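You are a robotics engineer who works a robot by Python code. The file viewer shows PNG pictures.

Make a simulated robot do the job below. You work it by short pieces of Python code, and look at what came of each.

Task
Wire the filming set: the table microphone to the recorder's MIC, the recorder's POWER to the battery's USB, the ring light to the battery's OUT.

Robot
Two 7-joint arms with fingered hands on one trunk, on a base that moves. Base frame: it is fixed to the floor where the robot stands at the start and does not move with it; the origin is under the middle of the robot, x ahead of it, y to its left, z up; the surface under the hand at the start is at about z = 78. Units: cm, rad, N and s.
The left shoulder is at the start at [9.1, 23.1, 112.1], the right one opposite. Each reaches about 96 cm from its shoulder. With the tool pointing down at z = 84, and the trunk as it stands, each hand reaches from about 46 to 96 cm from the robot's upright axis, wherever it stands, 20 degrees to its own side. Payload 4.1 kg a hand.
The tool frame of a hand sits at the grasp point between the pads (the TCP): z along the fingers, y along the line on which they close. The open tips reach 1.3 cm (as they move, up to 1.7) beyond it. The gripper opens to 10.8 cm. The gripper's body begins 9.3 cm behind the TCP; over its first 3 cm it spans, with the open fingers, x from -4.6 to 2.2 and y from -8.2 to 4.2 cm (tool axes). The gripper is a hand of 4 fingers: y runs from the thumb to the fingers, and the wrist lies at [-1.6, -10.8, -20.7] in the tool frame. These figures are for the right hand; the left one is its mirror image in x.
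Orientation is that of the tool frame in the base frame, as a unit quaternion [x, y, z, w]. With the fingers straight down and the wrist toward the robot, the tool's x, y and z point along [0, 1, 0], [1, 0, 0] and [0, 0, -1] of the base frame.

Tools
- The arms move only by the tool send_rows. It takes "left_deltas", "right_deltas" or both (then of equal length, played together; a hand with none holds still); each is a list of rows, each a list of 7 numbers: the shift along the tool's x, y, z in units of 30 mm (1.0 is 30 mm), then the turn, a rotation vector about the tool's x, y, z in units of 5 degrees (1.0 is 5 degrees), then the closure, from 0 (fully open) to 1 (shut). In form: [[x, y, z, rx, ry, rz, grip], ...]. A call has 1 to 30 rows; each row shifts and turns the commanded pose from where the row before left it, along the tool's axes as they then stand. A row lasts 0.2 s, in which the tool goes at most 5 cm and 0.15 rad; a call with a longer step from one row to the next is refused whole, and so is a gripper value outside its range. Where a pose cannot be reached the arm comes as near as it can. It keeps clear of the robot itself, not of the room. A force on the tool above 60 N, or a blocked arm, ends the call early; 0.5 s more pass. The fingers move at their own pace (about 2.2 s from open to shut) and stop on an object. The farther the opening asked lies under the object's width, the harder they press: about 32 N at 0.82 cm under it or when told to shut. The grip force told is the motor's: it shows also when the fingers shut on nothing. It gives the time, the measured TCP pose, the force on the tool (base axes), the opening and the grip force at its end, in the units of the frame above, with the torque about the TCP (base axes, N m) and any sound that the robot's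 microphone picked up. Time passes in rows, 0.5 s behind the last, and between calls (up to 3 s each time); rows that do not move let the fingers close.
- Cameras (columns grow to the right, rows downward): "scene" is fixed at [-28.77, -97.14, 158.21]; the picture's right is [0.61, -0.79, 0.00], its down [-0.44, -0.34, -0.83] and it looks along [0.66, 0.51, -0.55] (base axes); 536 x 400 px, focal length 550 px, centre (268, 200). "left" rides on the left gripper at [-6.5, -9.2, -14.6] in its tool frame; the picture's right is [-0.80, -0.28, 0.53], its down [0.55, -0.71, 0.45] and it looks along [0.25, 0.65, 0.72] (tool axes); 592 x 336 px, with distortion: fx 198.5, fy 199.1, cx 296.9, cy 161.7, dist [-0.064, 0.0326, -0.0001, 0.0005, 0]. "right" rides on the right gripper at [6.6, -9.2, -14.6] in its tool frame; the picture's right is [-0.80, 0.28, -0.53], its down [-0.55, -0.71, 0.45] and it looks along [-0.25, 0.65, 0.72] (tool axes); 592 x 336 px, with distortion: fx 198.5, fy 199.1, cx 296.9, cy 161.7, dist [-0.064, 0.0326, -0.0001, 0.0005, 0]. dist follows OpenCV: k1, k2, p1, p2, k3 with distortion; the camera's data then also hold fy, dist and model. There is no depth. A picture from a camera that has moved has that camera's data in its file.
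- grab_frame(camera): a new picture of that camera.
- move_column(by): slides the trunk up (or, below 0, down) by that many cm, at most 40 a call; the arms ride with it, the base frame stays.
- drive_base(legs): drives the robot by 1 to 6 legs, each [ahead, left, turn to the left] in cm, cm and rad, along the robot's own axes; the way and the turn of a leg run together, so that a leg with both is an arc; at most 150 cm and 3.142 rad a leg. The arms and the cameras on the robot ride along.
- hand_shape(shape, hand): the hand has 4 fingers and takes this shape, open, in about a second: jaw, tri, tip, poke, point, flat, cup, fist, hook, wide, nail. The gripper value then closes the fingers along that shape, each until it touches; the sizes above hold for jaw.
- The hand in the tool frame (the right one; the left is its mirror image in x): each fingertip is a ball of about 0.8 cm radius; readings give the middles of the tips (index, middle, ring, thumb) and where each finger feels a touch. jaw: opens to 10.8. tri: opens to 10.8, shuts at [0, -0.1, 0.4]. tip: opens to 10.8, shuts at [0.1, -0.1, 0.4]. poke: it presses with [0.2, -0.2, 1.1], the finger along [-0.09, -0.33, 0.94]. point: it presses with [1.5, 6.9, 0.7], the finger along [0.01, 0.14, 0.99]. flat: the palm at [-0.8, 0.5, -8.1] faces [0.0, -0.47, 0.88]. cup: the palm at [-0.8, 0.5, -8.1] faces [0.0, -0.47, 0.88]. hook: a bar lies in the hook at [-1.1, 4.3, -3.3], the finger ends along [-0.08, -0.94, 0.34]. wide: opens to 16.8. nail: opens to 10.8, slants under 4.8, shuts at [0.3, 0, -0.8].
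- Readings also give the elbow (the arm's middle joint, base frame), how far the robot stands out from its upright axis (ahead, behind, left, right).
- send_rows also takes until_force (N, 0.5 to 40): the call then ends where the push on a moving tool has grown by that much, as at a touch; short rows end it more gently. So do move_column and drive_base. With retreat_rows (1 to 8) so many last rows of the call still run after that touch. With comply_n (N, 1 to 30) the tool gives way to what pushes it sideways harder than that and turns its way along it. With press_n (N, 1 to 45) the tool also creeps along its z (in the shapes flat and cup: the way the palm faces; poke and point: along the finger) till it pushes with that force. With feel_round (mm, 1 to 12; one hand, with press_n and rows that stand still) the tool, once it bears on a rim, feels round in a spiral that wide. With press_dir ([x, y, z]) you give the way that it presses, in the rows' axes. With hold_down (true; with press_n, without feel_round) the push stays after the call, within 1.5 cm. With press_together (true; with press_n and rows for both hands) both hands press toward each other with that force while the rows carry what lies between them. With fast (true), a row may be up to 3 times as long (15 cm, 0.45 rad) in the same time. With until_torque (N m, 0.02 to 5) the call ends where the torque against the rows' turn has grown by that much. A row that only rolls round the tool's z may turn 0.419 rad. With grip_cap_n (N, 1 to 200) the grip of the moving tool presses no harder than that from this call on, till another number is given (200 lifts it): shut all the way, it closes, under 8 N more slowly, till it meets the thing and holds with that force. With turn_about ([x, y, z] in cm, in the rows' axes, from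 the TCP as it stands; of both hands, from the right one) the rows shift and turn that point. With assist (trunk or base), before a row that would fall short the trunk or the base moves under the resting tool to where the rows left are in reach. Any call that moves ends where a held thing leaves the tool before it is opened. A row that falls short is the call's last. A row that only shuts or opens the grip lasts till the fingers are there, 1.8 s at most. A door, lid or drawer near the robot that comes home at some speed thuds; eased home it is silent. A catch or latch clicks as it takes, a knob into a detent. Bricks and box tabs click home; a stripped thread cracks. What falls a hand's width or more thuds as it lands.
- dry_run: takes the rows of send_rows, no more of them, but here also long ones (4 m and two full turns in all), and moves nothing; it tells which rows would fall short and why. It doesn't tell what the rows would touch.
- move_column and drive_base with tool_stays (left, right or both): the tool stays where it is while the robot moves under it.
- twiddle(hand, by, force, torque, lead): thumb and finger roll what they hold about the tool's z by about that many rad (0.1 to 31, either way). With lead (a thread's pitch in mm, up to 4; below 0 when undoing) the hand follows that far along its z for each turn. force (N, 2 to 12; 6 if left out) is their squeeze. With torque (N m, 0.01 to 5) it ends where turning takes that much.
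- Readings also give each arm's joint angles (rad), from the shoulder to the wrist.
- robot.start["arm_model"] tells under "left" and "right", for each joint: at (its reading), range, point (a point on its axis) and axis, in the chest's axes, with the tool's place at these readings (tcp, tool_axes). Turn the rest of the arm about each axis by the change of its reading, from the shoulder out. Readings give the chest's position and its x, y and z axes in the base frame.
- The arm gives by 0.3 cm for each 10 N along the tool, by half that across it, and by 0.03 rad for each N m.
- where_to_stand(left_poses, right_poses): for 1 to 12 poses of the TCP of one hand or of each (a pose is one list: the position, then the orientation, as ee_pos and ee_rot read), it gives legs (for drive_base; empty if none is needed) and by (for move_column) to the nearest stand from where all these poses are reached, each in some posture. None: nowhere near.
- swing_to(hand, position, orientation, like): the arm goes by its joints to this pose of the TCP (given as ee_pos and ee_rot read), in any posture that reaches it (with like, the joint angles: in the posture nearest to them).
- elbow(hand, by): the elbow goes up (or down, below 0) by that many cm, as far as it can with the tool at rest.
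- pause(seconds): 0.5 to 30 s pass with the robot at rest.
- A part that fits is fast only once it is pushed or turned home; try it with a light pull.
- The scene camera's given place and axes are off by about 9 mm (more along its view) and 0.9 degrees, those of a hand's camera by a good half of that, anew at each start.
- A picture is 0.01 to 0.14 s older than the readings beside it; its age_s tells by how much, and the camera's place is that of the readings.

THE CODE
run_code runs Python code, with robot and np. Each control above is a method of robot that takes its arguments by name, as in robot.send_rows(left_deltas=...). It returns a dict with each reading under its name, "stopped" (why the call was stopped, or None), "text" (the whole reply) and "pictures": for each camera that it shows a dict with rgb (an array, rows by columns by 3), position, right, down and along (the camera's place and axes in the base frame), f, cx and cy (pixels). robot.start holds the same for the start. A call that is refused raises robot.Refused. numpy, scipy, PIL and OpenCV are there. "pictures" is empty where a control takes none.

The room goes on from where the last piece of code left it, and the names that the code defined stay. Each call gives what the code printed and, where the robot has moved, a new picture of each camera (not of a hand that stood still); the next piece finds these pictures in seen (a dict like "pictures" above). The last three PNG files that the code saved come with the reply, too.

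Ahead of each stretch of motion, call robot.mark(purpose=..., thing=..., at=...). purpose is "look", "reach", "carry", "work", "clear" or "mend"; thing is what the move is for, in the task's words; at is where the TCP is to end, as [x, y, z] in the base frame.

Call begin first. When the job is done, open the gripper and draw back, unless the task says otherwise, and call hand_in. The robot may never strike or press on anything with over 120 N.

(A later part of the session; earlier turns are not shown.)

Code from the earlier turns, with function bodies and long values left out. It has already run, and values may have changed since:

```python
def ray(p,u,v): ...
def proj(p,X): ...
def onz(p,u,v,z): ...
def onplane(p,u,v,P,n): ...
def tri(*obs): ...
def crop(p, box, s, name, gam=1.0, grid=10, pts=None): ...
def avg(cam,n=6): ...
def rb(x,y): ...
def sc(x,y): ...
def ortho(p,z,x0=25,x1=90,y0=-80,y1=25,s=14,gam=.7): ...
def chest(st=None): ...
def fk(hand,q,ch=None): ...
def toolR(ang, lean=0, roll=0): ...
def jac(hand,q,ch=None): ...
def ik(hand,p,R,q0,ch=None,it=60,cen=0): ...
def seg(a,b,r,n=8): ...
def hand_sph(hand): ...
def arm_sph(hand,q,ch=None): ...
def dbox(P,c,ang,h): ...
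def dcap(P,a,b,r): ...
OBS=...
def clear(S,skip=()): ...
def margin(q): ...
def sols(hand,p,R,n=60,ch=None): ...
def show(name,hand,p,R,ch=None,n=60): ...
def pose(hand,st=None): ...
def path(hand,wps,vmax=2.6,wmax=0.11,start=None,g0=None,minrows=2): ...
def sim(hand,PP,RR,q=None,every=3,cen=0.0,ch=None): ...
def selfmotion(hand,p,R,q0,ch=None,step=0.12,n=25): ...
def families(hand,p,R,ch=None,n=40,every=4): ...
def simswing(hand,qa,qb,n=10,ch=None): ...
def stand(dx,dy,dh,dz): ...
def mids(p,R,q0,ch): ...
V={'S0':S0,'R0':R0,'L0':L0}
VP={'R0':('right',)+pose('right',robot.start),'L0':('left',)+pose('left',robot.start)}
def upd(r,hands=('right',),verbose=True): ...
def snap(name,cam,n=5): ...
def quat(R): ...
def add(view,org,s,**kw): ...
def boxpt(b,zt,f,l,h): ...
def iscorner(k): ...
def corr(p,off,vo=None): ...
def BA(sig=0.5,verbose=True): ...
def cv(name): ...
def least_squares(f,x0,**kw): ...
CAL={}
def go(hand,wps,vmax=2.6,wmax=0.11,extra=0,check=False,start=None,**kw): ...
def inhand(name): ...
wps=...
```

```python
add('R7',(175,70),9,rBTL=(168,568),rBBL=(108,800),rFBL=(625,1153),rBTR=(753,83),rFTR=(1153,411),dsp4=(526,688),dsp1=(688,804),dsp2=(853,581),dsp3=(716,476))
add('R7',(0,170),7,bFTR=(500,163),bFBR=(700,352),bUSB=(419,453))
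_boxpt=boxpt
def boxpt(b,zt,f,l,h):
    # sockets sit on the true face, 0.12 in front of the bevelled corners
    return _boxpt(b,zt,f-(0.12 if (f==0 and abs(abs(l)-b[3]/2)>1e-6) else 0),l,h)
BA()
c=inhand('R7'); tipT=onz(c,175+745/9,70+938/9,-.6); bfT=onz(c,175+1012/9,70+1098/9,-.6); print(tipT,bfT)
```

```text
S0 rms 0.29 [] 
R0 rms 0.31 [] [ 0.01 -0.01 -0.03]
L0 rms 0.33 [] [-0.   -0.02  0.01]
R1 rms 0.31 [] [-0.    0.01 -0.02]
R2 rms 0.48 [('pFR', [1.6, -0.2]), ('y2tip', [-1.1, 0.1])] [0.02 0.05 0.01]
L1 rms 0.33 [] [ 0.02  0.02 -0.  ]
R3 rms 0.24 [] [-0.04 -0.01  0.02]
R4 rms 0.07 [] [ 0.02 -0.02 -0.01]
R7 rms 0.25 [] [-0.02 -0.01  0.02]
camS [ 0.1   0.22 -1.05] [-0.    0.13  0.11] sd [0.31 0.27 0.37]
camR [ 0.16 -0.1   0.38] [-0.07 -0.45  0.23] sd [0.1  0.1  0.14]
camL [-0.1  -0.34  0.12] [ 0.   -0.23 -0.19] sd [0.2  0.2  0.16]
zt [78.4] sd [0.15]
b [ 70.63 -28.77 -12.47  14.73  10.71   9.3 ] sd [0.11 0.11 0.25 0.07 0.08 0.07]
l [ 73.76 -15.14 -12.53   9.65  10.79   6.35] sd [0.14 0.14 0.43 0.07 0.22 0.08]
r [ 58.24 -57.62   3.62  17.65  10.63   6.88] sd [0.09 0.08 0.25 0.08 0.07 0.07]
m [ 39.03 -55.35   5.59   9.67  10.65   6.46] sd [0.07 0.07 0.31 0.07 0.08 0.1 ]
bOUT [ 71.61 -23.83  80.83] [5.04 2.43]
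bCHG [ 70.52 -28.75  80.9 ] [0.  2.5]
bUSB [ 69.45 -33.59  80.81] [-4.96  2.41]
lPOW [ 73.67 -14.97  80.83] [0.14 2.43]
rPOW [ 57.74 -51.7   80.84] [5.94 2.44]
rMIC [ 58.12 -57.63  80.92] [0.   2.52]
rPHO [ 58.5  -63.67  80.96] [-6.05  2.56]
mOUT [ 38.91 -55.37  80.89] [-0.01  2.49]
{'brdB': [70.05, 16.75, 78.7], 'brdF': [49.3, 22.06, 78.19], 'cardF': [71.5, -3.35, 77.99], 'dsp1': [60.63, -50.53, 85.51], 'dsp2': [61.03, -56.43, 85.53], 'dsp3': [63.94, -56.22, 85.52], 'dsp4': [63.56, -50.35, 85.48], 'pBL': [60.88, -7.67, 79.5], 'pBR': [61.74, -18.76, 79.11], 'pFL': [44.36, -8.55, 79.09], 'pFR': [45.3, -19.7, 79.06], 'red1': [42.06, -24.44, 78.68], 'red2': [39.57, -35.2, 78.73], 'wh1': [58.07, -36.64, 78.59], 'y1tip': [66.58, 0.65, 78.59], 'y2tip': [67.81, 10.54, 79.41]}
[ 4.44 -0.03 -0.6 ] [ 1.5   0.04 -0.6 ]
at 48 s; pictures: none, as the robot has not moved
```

```python
OBS['mic']=lambda P:dcap(P,[44.3,-54.8,85],[44.3,-54.8,97.7],2.4)
OBS['micbase']=lambda P:dbox(P,[44.33,-54.83,81.5],5.6,[5.45,4.95,3.5])
OBS['rec']=lambda P:dbox(P,[63.55,-57.28,81.8],3.6,[5.43,8.95,3.6])
OBS['bat']=lambda P:dbox(P,[75.86,-29.93,82.9],-12.5,[5.47,7.5,4.9])
OBS['ringbase']=lambda P:dbox(P,[79,-16.3,81.4],-12.5,[5.5,4.95,3.45])
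OBS['ring']=lambda P:dbox(P,[79,-16.3,102.5],-12.5,[1.5,8.5,8.5])
OBS['table']=lambda P:dbox(P,[57,-5,76.05],-12.5,[24,63,2])
def at_tip(tip,R,tT,g=1): return (np.array(tip,float)-R@tT,R,g)
def dirv(a): return np.array([np.cos(np.radians(a)),np.sin(np.radians(a)),0])
MIC=np.array([58.12,-57.63,80.88]); n=dirv(3.6)
wps=[at_tip([59.3,-51,89.5],toolR(4,-4),tipT),at_tip([58.6,-56.5,87.2],toolR(3.6,-8),tipT)]
q=go('right',wps,check=True,vmax=1.8)
rows,PP,RR=path('right',[at_tip(MIC-.4*n+[0,0,5],toolR(3.6,-8),tipT),at_tip(MIC-.4*n,toolR(3.6,-8),tipT),at_tip(MIC+.6*n,toolR(3.6,0),tipT),at_tip(MIC+2.9*n,toolR(3.6,0),tipT)],1,.05,start=wps[-1][:2]); sim('right',PP,RR,q,every=2)
```

```text
3 [ 54.8 -46.1  92.3] [ 1.05  1.33 -1.5   2.07  0.94 -1.65  2.55] 0.0 ('mic', 14.8) ('mic', 5.8) [ 29. -57. 126.]
6 [ 54.8 -50.   89.9] [ 1.02  1.33 -1.52  1.96  0.94 -1.59  2.48] 0.0 ('mic', 11.2) ('mic', 4.2) [ 28. -57. 126.]
9 [ 54.6 -54.2  88. ] [ 1.    1.33 -1.54  1.85  0.96 -1.52  2.39] 0.0 ('mic', 8.2) ('rec', 3.5) [ 28. -57. 125.]
12 [ 54.1 -56.8  87.2] [ 0.98  1.34 -1.55  1.79  0.97 -1.49  2.32] 0.0 ('mic', 6.5) ('rec', 3.5) [ 27. -57. 125.]
2 [ 53.7 -57.3  86.8] [ 0.97  1.35 -1.55  1.79  0.96 -1.47  2.32] 0.0 ('mic', 5.8) ('mic', 3.3) [ 27. -58. 125.]
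4 [ 53.2 -58.   85.6] [ 0.95  1.35 -1.56  1.77  0.95 -1.44  2.32] 0.01 ('mic', 4.6) ('micbase', 2.4) [ 27. -58. 125.]
6 [ 53.2 -58.   83.7] [ 0.93  1.32 -1.57  1.74  0.93 -1.42  2.34] 0.01 ('mic', 4.0) ('micbase', 2.2) [ 27. -57. 123.]
8 [ 53.2 -58.   81.8] [ 0.91  1.29 -1.58  1.7   0.91 -1.4   2.35] 0.01 ('mic', 3.1) ('micbase', 1.2) [ 28. -57. 122.]
10 [ 53.3 -58.   80.8] [ 0.89  1.28 -1.58  1.69  0.89 -1.37  2.37] 0.01 ('mic', 2.5) ('micbase', 0.2) [ 28. -57. 122.]
12 [ 53.8 -57.9  80.4] [ 0.86  1.29 -1.58  1.7   0.82 -1.32  2.44] 0.0 ('mic', 1.8) ('micbase', 0.0) [ 27. -57. 121.]
14 [ 54.9 -57.9  80.3] [ 0.86  1.28 -1.57  1.69  0.79 -1.3   2.47] 0.01 ('mic', 1.6) ('micbase', 0.9) [ 27. -57. 121.]
16 [ 56.4 -57.8  80.3] [ 0.87  1.25 -1.57  1.64  0.81 -1.3   2.44] 0.01 ('mic', 1.9) ('rec', 0.0) [ 28. -57. 121.]
17 [ 56.6 -57.8  80.3] [ 0.88  1.25 -1.57  1.64  0.81 -1.3   2.44] 0.0 ('mic', 1.9) ('rec', -0.2) [ 28. -57. 121.]
at 48 s; pictures: none, as the robot has not moved
```

```python
go('right',wps,vmax=1.8)
snap('R8','right',5);snap('S8','scene',2)
crop(V['R8'],(100,40,420,336),5,'a.png',.6,grid=20)
crop(V['S8'],(180,110,430,320),6,'b.png',.7)
```

```text
t 50.9 stopped: None
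right pos [ 54.11 -56.76  87.13] head 3.8 x [ 0.99  0.07 -0.14] z [-0.14 -0.01 -0.99] F [0.6, 0.5, 0.4] T [-0.02, 0.0, 0.0] w 0.92 ff 13.9
   q [ 0.97  1.35 -1.53  1.81  0.96 -1.5   2.32] ('mic', 6.5) ('mic', 3.6) elbow [26.78, -57.67, 125.05] tips [0.33, 1.22, -0.87] [0.23, -1.25, -0.89]
   | right_touch: [[0.22, 0.68, -0.71], -, -, [0.11, -0.61, -0.56]]
   | right joints allow a turn about the tool's z of: [1.047, -1.571]
at 51 s; pictures: scene, right, a.png, b.png
```

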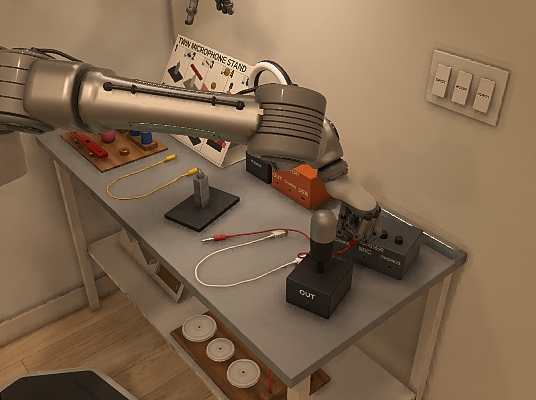

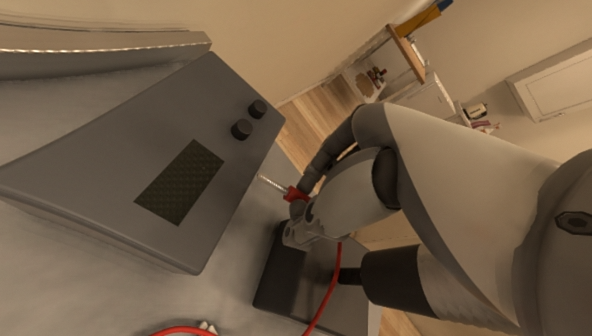

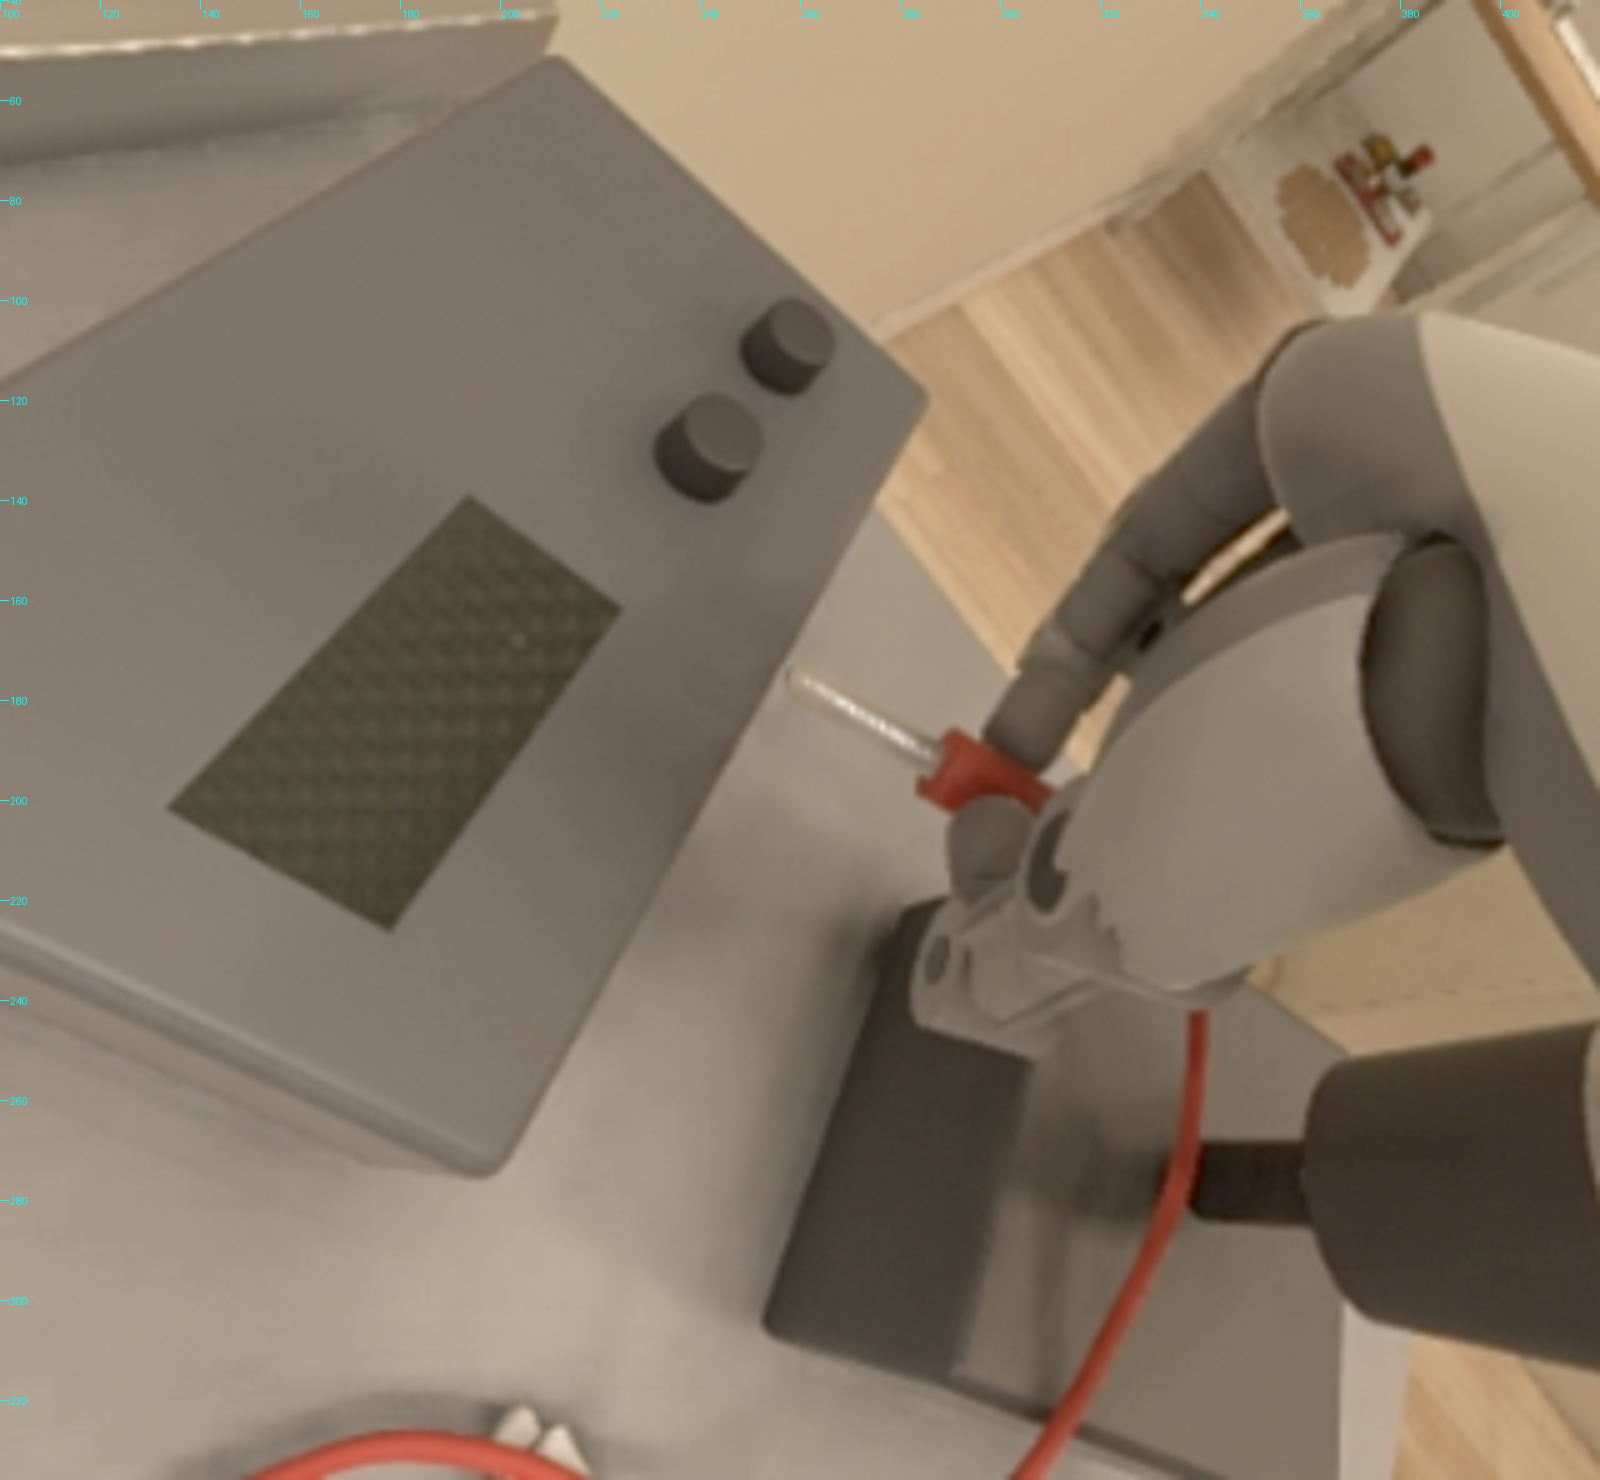

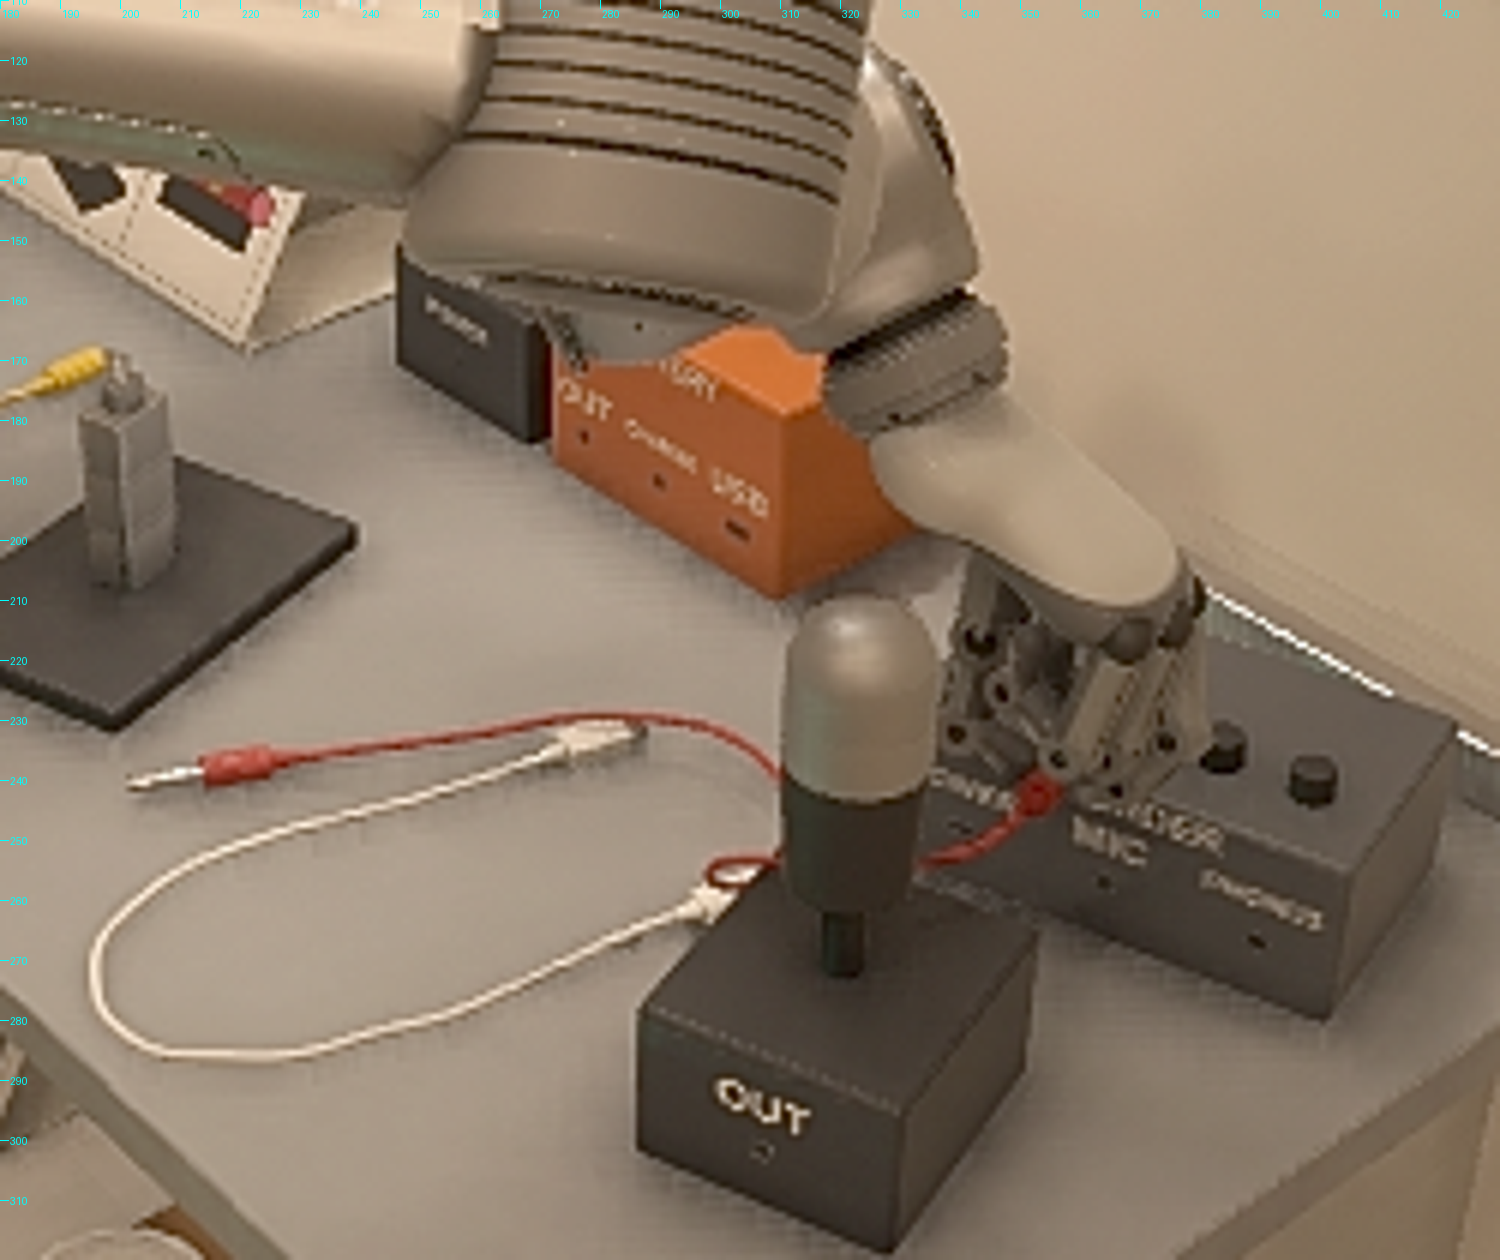

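```python
add('R8',(100,40),5,dsp4=(165,808),dsp1=(391,934),dsp2=(624,607),dsp3=(468,492),rFTL=(492,1174),rFTR=(930,398),rBTR=(556,54),mBBL=(762,1333),mBTL=(952,1378))
BA()
MIC=CAL['PT']['rMIC'].copy(); MIC[2]=80.86; n=dirv(CAL['r'][2]); 
c=inhand('R8'); tipT=onz(c,100+788/5,40+673/5,-.6); print(tipT,MIC)
r=go('right',[at_tip(MIC-.55*n+[0,0,5],toolR(3.6,-8),tipT),at_tip(MIC-.5*n+[0,0,1],toolR(3.6,-8),tipT),at_tip(MIC-.45*n,toolR(3.6,-8),tipT)],vmax=.9,until_force=4,extra=3)
snap('R9','right',5);snap('S9','scene',2)
crop(V['R9'],(100,40,420,336),5,'a.png',.6,grid=20)
crop(V['S9'],(280,190,420,300),11,'b.png',.6)
```

```text
S0 rms 0.30 [] 
R0 rms 0.31 [] [ 0.02 -0.01 -0.02]
L0 rms 0.33 [] [-0.   -0.02  0.01]
R1 rms 0.32 [] [-0.01  0.01 -0.01]
R2 rms 0.49 [('pFR', [1.5, -0.2]), ('y2tip', [-1.1, 0.2])] [0.01 0.04 0.01]
L1 rms 0.33 [] [ 0.02  0.02 -0.01]
R3 rms 0.24 [] [-0.04 -0.01  0.02]
R4 rms 0.07 [] [ 0.03 -0.02 -0.  ]
R7 rms 0.27 [] [ 0.   -0.04  0.07]
R8 rms 0.33 [('mBBL', [0.2, -1.2])] [-0.03  0.04 -0.08]
camS [ 0.11  0.24 -1.  ] [0.01 0.14 0.07] sd [0.3  0.26 0.34]
camR [ 0.13 -0.03  0.4 ] [-0.01 -0.39  0.22] sd [0.09 0.09 0.13]
camL [-0.07 -0.35  0.13] [ 0.01 -0.22 -0.21] sd [0.2  0.2  0.16]
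zt [78.42] sd [0.14]
b [ 70.62 -28.81 -12.47  14.72  10.71   9.29] sd [0.1  0.1  0.25 0.06 0.08 0.07]
l [ 73.75 -15.18 -12.51   9.64  10.79   6.35] sd [0.13 0.13 0.43 0.07 0.22 0.08]
r [ 58.23 -57.66   3.71  17.62  10.65   6.89] sd [0.07 0.07 0.21 0.07 0.06 0.07]
m [ 39.05 -55.38   5.69   9.68  10.66   6.44] sd [0.06 0.06 0.28 0.07 0.06 0.08]
bOUT [ 71.59 -23.87  80.85] [5.03 2.43]
bCHG [ 70.51 -28.79  80.92] [-0.   2.5]
bUSB [ 69.44 -33.63  80.83] [-4.96  2.41]
lPOW [ 73.66 -15.02  80.85] [0.14 2.43]
rPOW [ 57.73 -51.74  80.88] [5.94 2.46]
rMIC [ 58.11 -57.65  80.96] [0.01 2.53]
rPHO [ 58.5  -63.69  80.99] [-6.04  2.57]
mOUT [ 38.93 -55.4   80.91] [-0.01  2.49]
{'brdB': [70.02, 16.67, 78.74], 'brdF': [49.29, 21.98, 78.21], 'cardF': [71.49, -3.41, 78.0], 'dsp1': [60.59, -50.53, 85.57], 'dsp2': [61.02, -56.47, 85.59], 'dsp3': [63.97, -56.29, 85.56], 'dsp4': [63.57, -50.36, 85.5], 'pBL': [60.88, -7.72, 79.48], 'pBR': [61.74, -18.81, 79.11], 'pFL': [44.37, -8.62, 79.1], 'pFR': [45.3, -19.77, 79.07], 'red1': [42.07, -24.5, 78.68], 'red2': [39.59, -35.25, 78.73], 'wh1': [58.06, -36.68, 78.62], 'y1tip': [66.58, 0.59, 78.59], 'y2tip': [67.77, 10.44, 79.45]}
[ 4.28  0.18 -0.6 ] [ 58.11 -57.65  80.86]
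t 55.0 stopped: None
right pos [ 53.2  -58.    80.94] head 3.8 x [ 0.99  0.07 -0.14] z [-0.14 -0.01 -0.99] F [0.6, -0.3, -0.1] T [-0.02, 0.03, 0.03] w 0.91 ff 14.3
   q [ 0.9   1.28 -1.58  1.7   0.9  -1.4   2.35] ('mic', 2.8) ('micbase', 0.6) elbow [27.49, -56.94, 121.96] tips [0.31, 1.07, -0.69] [0.23, -1.25, -0.89]
   | left_mean force: [0.09, -0.01, 0.23]
   | right_mean force: [0.66, 0.02, 0.38]
   | right_touch: [[0.2, 0.68, -0.62], -, -, [0.14, -0.58, -0.45]]
   | right joints allow a turn about the tool's z of: [1.222, -3.142]
at 59 s; pictures: scene, right, a.png, b.png
```

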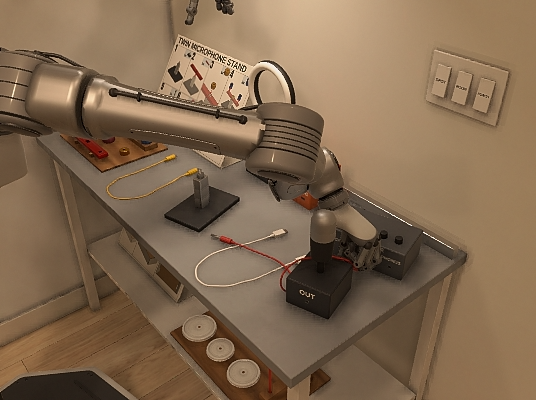

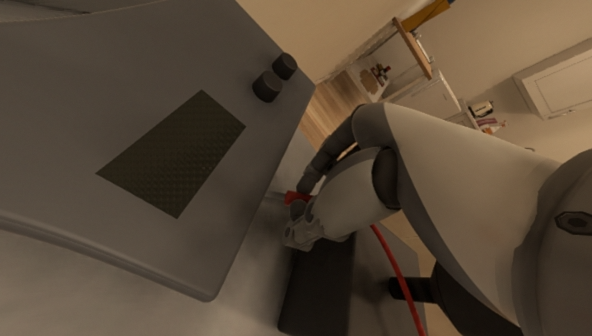

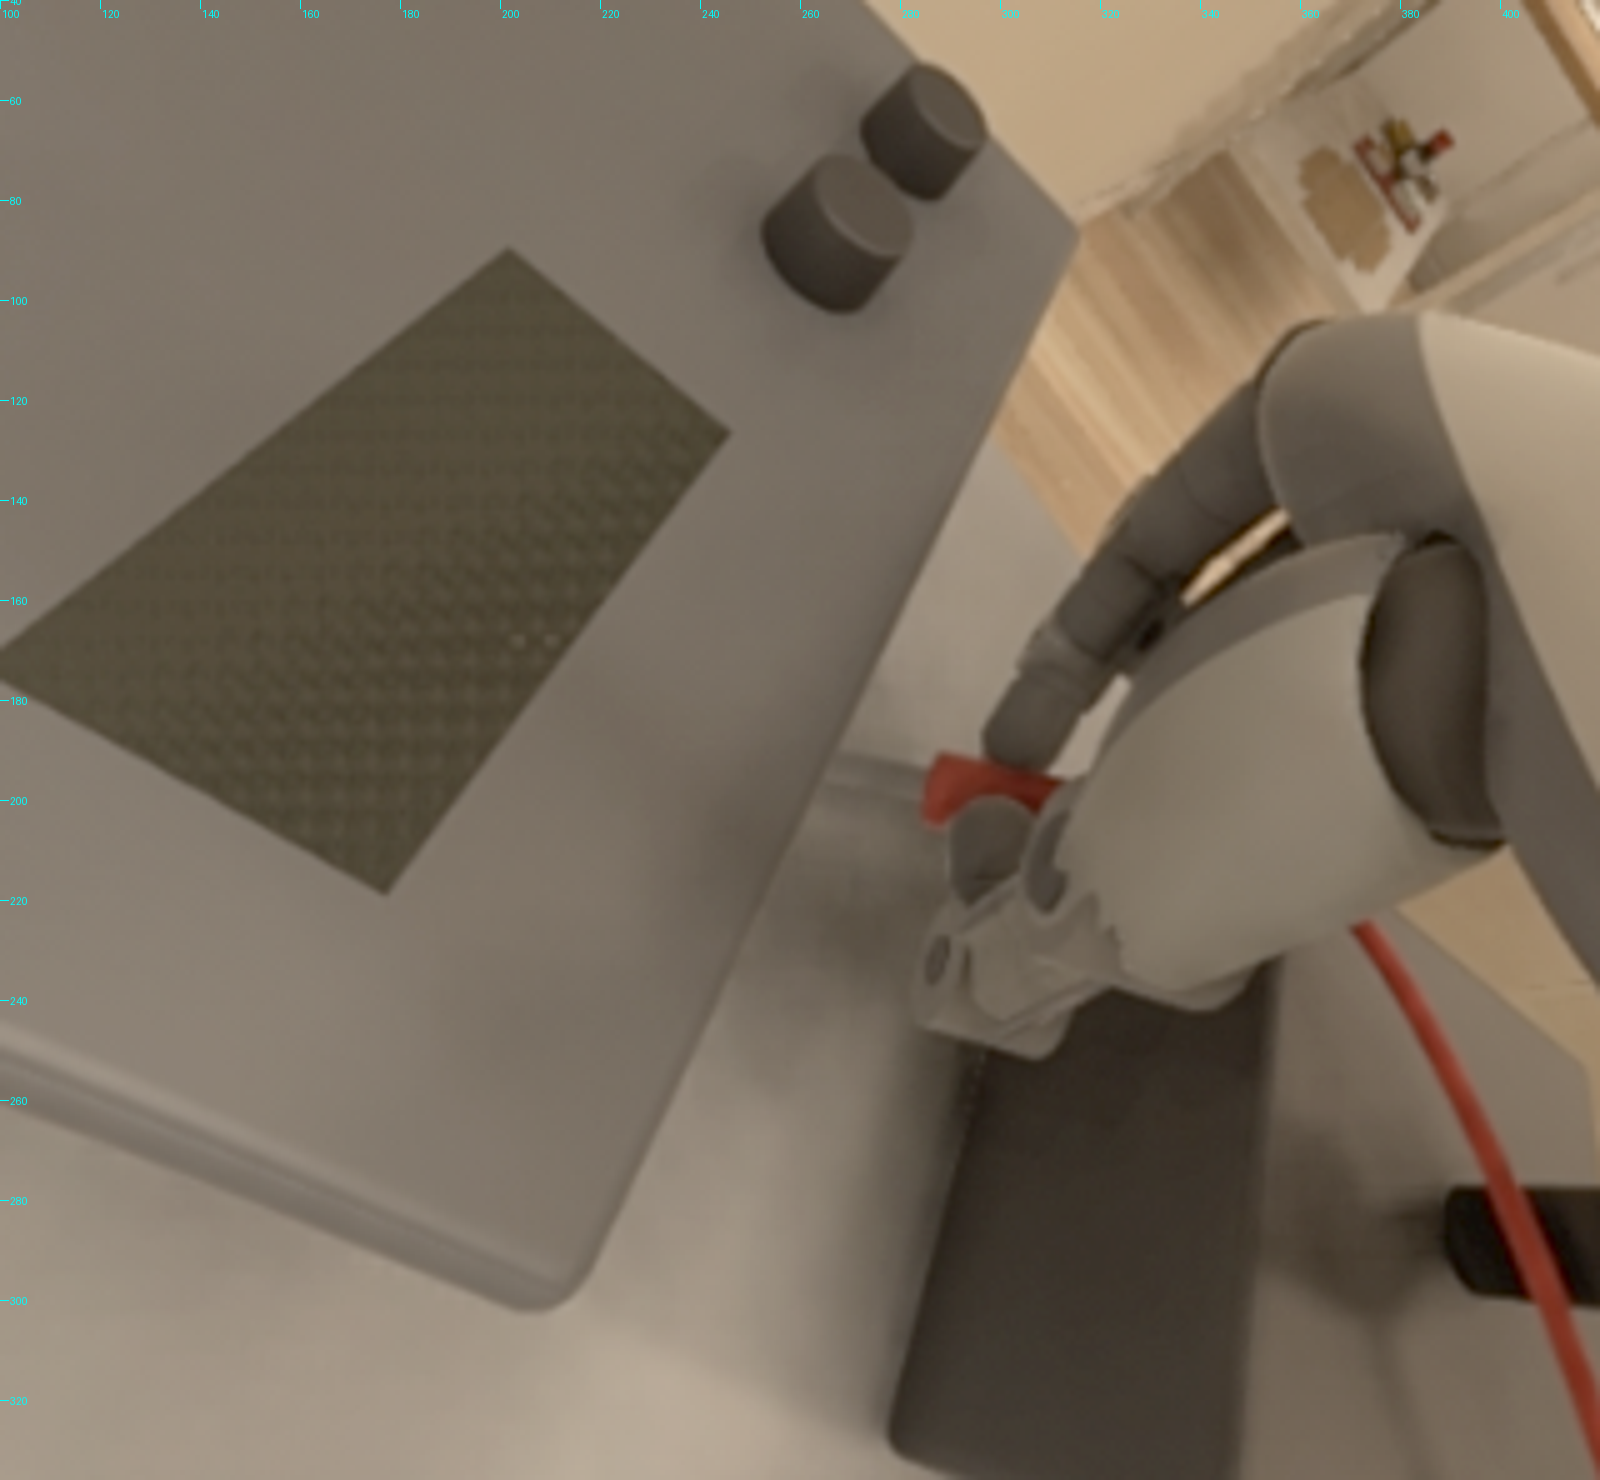

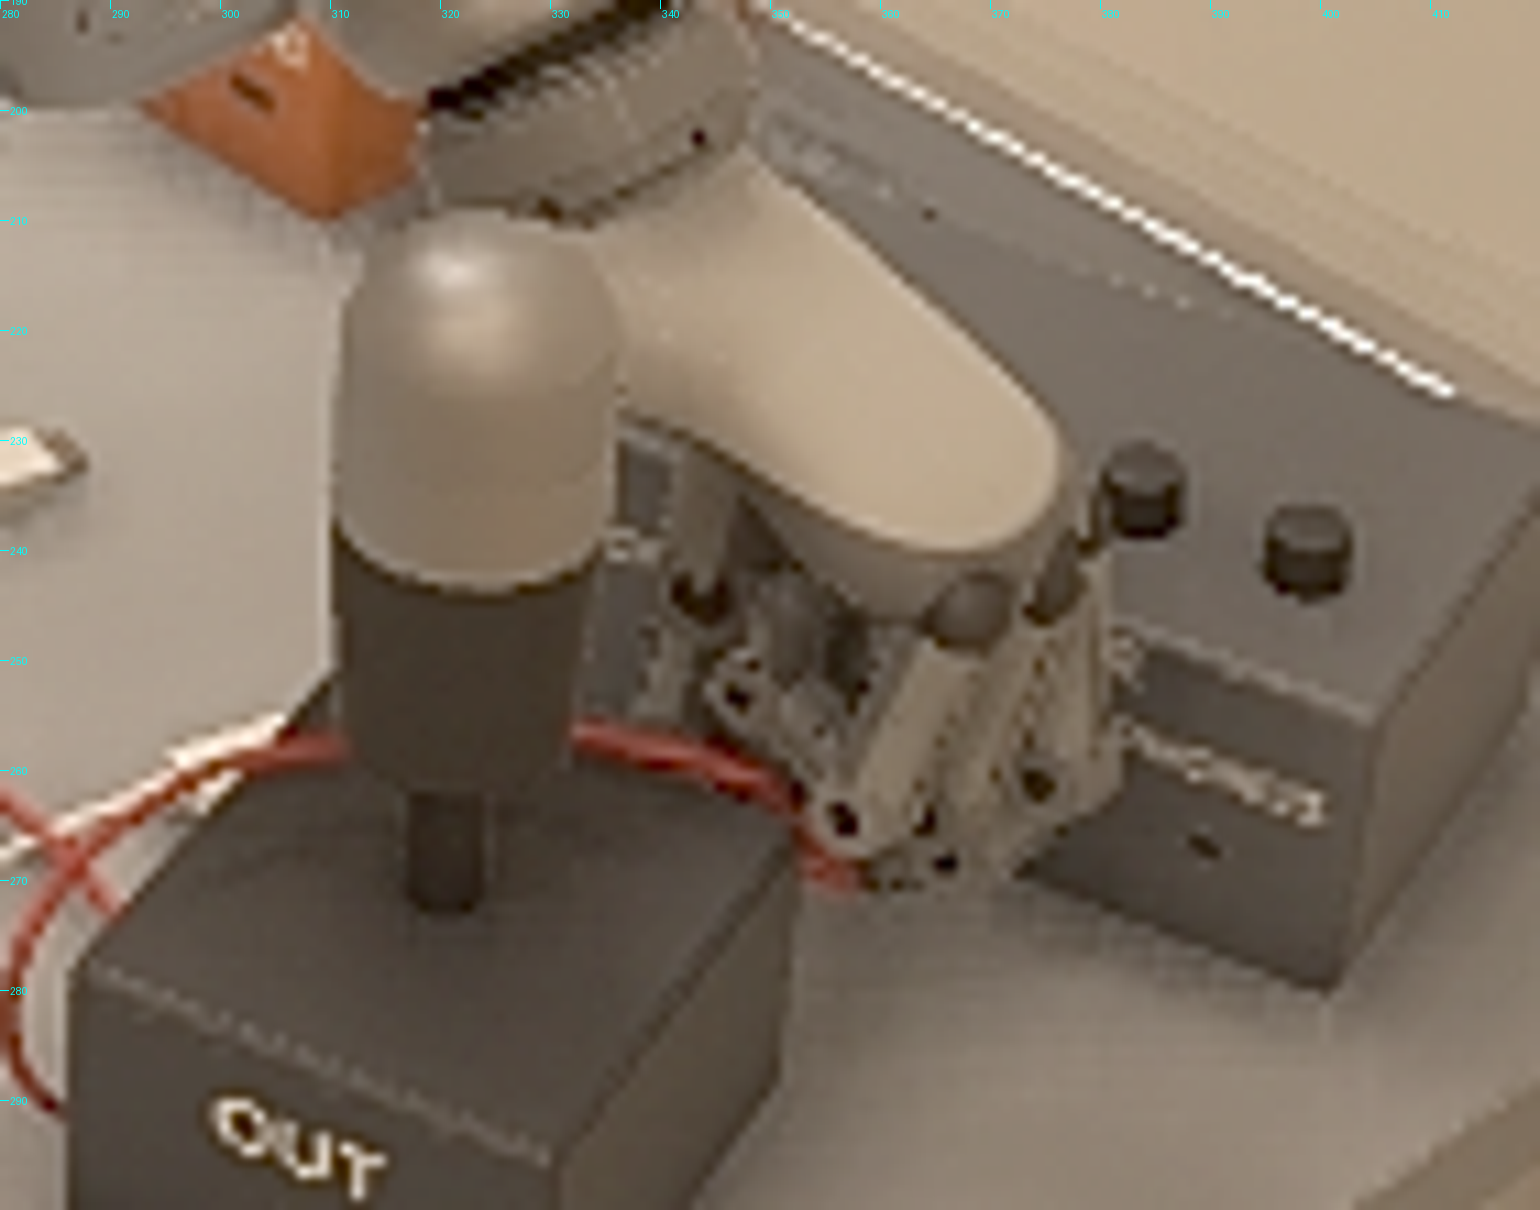

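```python
c=inhand('R9')
im=crop(V['R9'],(250,165,330,225),16,'a.png',.45)
from PIL import ImageDraw
d=ImageDraw.Draw(im)
for a in (0,20,30,40,50):
    pts=np.array([[.2+s*np.cos(np.radians(a)),.05,-.55+s*np.sin(np.radians(a))] for s in (0,1.3,4.25)])
    uv=(proj(c,pts)-[250,165])*16; d.line([tuple(u) for u in uv],fill=(0,255,0)); d.text(tuple(uv[-1]),str(a),fill=(0,255,0))
    for u in uv: d.ellipse([u[0]-3,u[1]-3,u[0]+3,u[1]+3],outline=(0,255,255))
im.save('a.png')
crop(V['S9'],(180,190,360,320),8,'b.png',.7)
r=upd(robot.pause(seconds=1.5))
```

```text
t 61.7 stopped: None
right pos [ 53.19 -58.01  80.94] head 3.8 x [ 0.99  0.07 -0.14] z [-0.14 -0.01 -0.99] F [1.3, 0.5, 0.6] T [0.01, 0.01, 0.0] w 0.92 ff 14.1
   q [ 0.9   1.28 -1.58  1.7   0.9  -1.4   2.35] ('mic', 2.8) ('micbase', 0.6) elbow [27.49, -56.94, 121.96] tips [0.31, 1.07, -0.69] [0.23, -1.25, -0.89]
   | left_mean force: [0.06, -0.03, 0.03]
   | right_mean force: [0.16, 0.0, 0.08]
   | right_touch: [[0.27, 0.73, -0.56], -, -, [0.01, -0.61, -0.4]]
at 62 s; pictures: scene, a.png, b.png
```

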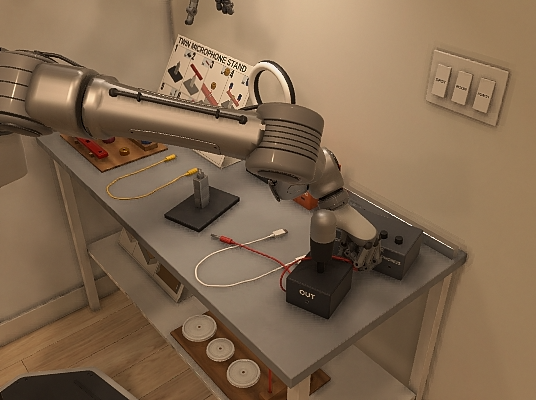

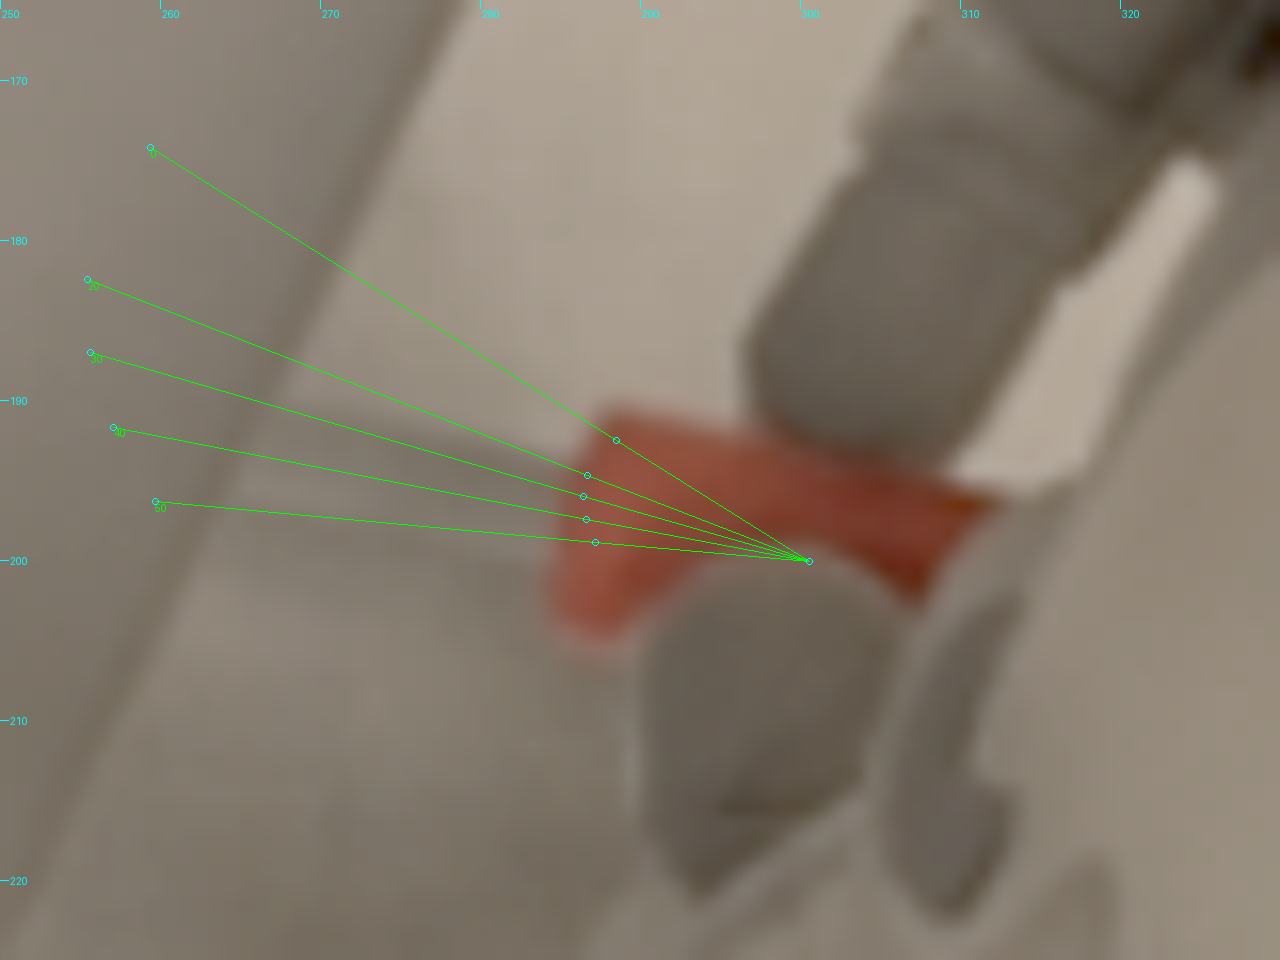

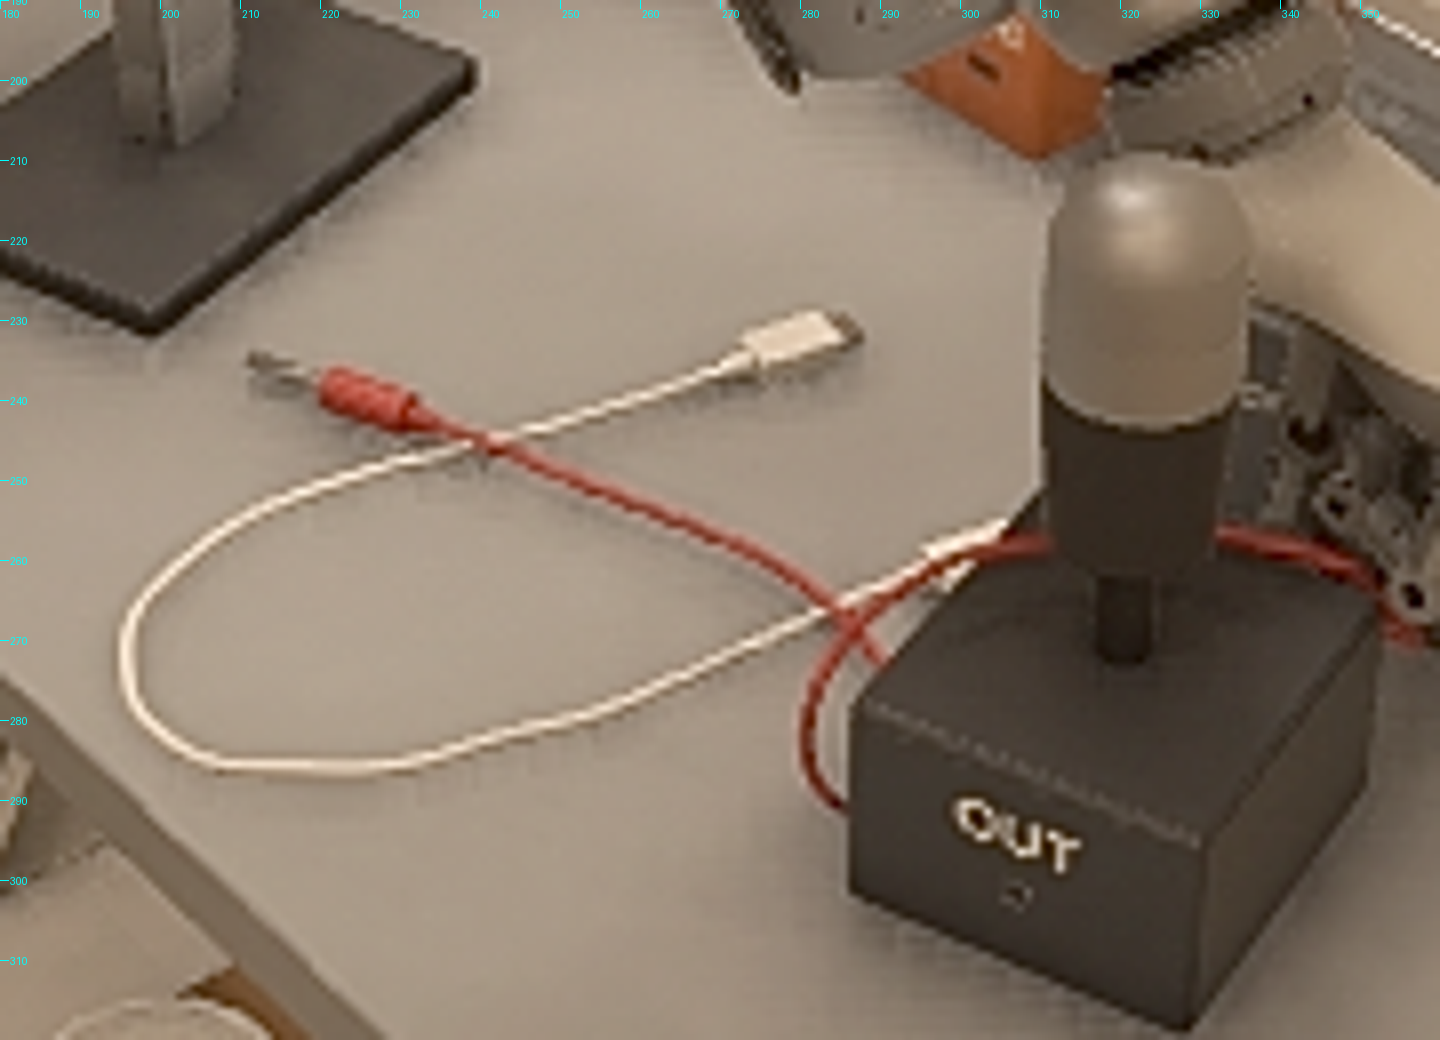

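```python
robot.mark(purpose='mend',thing='microphone cable plug',at=[55.3,-51.7,85.3])
pinT=np.array([.2,.05,-.55])
def at_pin(P,R,g=1): return (np.array(P,float)-R@pinT,R,g)
R14=toolR(3.6,-14)
tipc=np.array([59.5,-51.3,85.77])
def arc(phi,dz=0): return tipc-3.95*(np.cos(np.radians(phi))*n-np.sin(np.radians(phi))*np.array([0,0,1.]))+[0,0,dz]
wps=[at_pin([53.9,-57.6,86],toolR(3.6,-9)),at_pin([54.6,-55,90],toolR(3.6,-12)),at_pin(arc(50,.7),R14)]
go('right',wps,vmax=1.8,check=True)
go('right',wps,vmax=1.8)
snap('R10','right',4)
def plugview(name,fn='a.png',box=(240,155,330,225),s=14,angs=(-15,0,20,30,40,50),L=(0,1.3,4.25),gam=.55):
    c=inhand(name); im=crop(V[name],box,s,fn,gam); d=ImageDraw.Draw(im); sg=1 if name[0]=='R' else -1
    for a in angs:
        pts=np.array([[sg*(pinT[0]+t*np.cos(np.radians(a))),pinT[1],pinT[2]+t*np.sin(np.radians(a))] for t in L])
        uv=(proj(c,pts)-box[:2])*s; d.text(tuple(uv[-1]+[-22,0]),str(a),fill=(0,255,0))
        for u in uv: d.ellipse([u[0]-3,u[1]-3,u[0]+3,u[1]+3],outline=(0,255,0))
    im.save(fn)
plugview('R10')
```

```text
3 [ 53.4 -57.8  83.9] [ 0.94  1.31 -1.57  1.73  0.94 -1.44  2.32] 0.0 ('mic', 4.4) ('micbase', 2.4) [ 27. -57. 123.]
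6 [ 54.  -56.2  88.6] [ 1.02  1.34 -1.54  1.8   1.02 -1.55  2.28] 0.0 ('mic', 8.0) ('rec', 4.5) [ 28. -57. 126.]
9 [ 55.7 -52.6  89.3] [ 1.07  1.26 -1.53  1.77  1.08 -1.64  2.28] 0.0 ('mic', 11.5) ('rec', 3.8) [ 31. -55. 125.]
11 [ 56.6 -51.4  89. ] [ 1.08  1.22 -1.53  1.74  1.09 -1.66  2.28] 0.0 ('mic', 11.9) ('rec', 3.2) [ 32. -55. 124.]
t 64.4 stopped: None
right pos [ 56.86 -51.38  88.97] head 3.2 x [ 0.97  0.05 -0.24] z [-0.24 -0.01 -0.97] F [-0.1, -0.1, 0.5] T [0.02, -0.01, 0.0] w 0.88 ff 13.6
   q [ 1.08  1.23 -1.53  1.76  1.1  -1.67  2.29] ('mic', 12.1) ('rec', 3.6) elbow [31.4, -54.72, 124.39] tips [0.31, 1.07, -0.69] [0.23, -1.25, -0.89]
   | right_touch: [[0.11, 0.72, -0.48], -, -, [0.01, -0.62, -0.45]]
   | right joints allow a turn about the tool's z of: [1.047, -1.745]
at 64 s; pictures: scene, right, a.png
```

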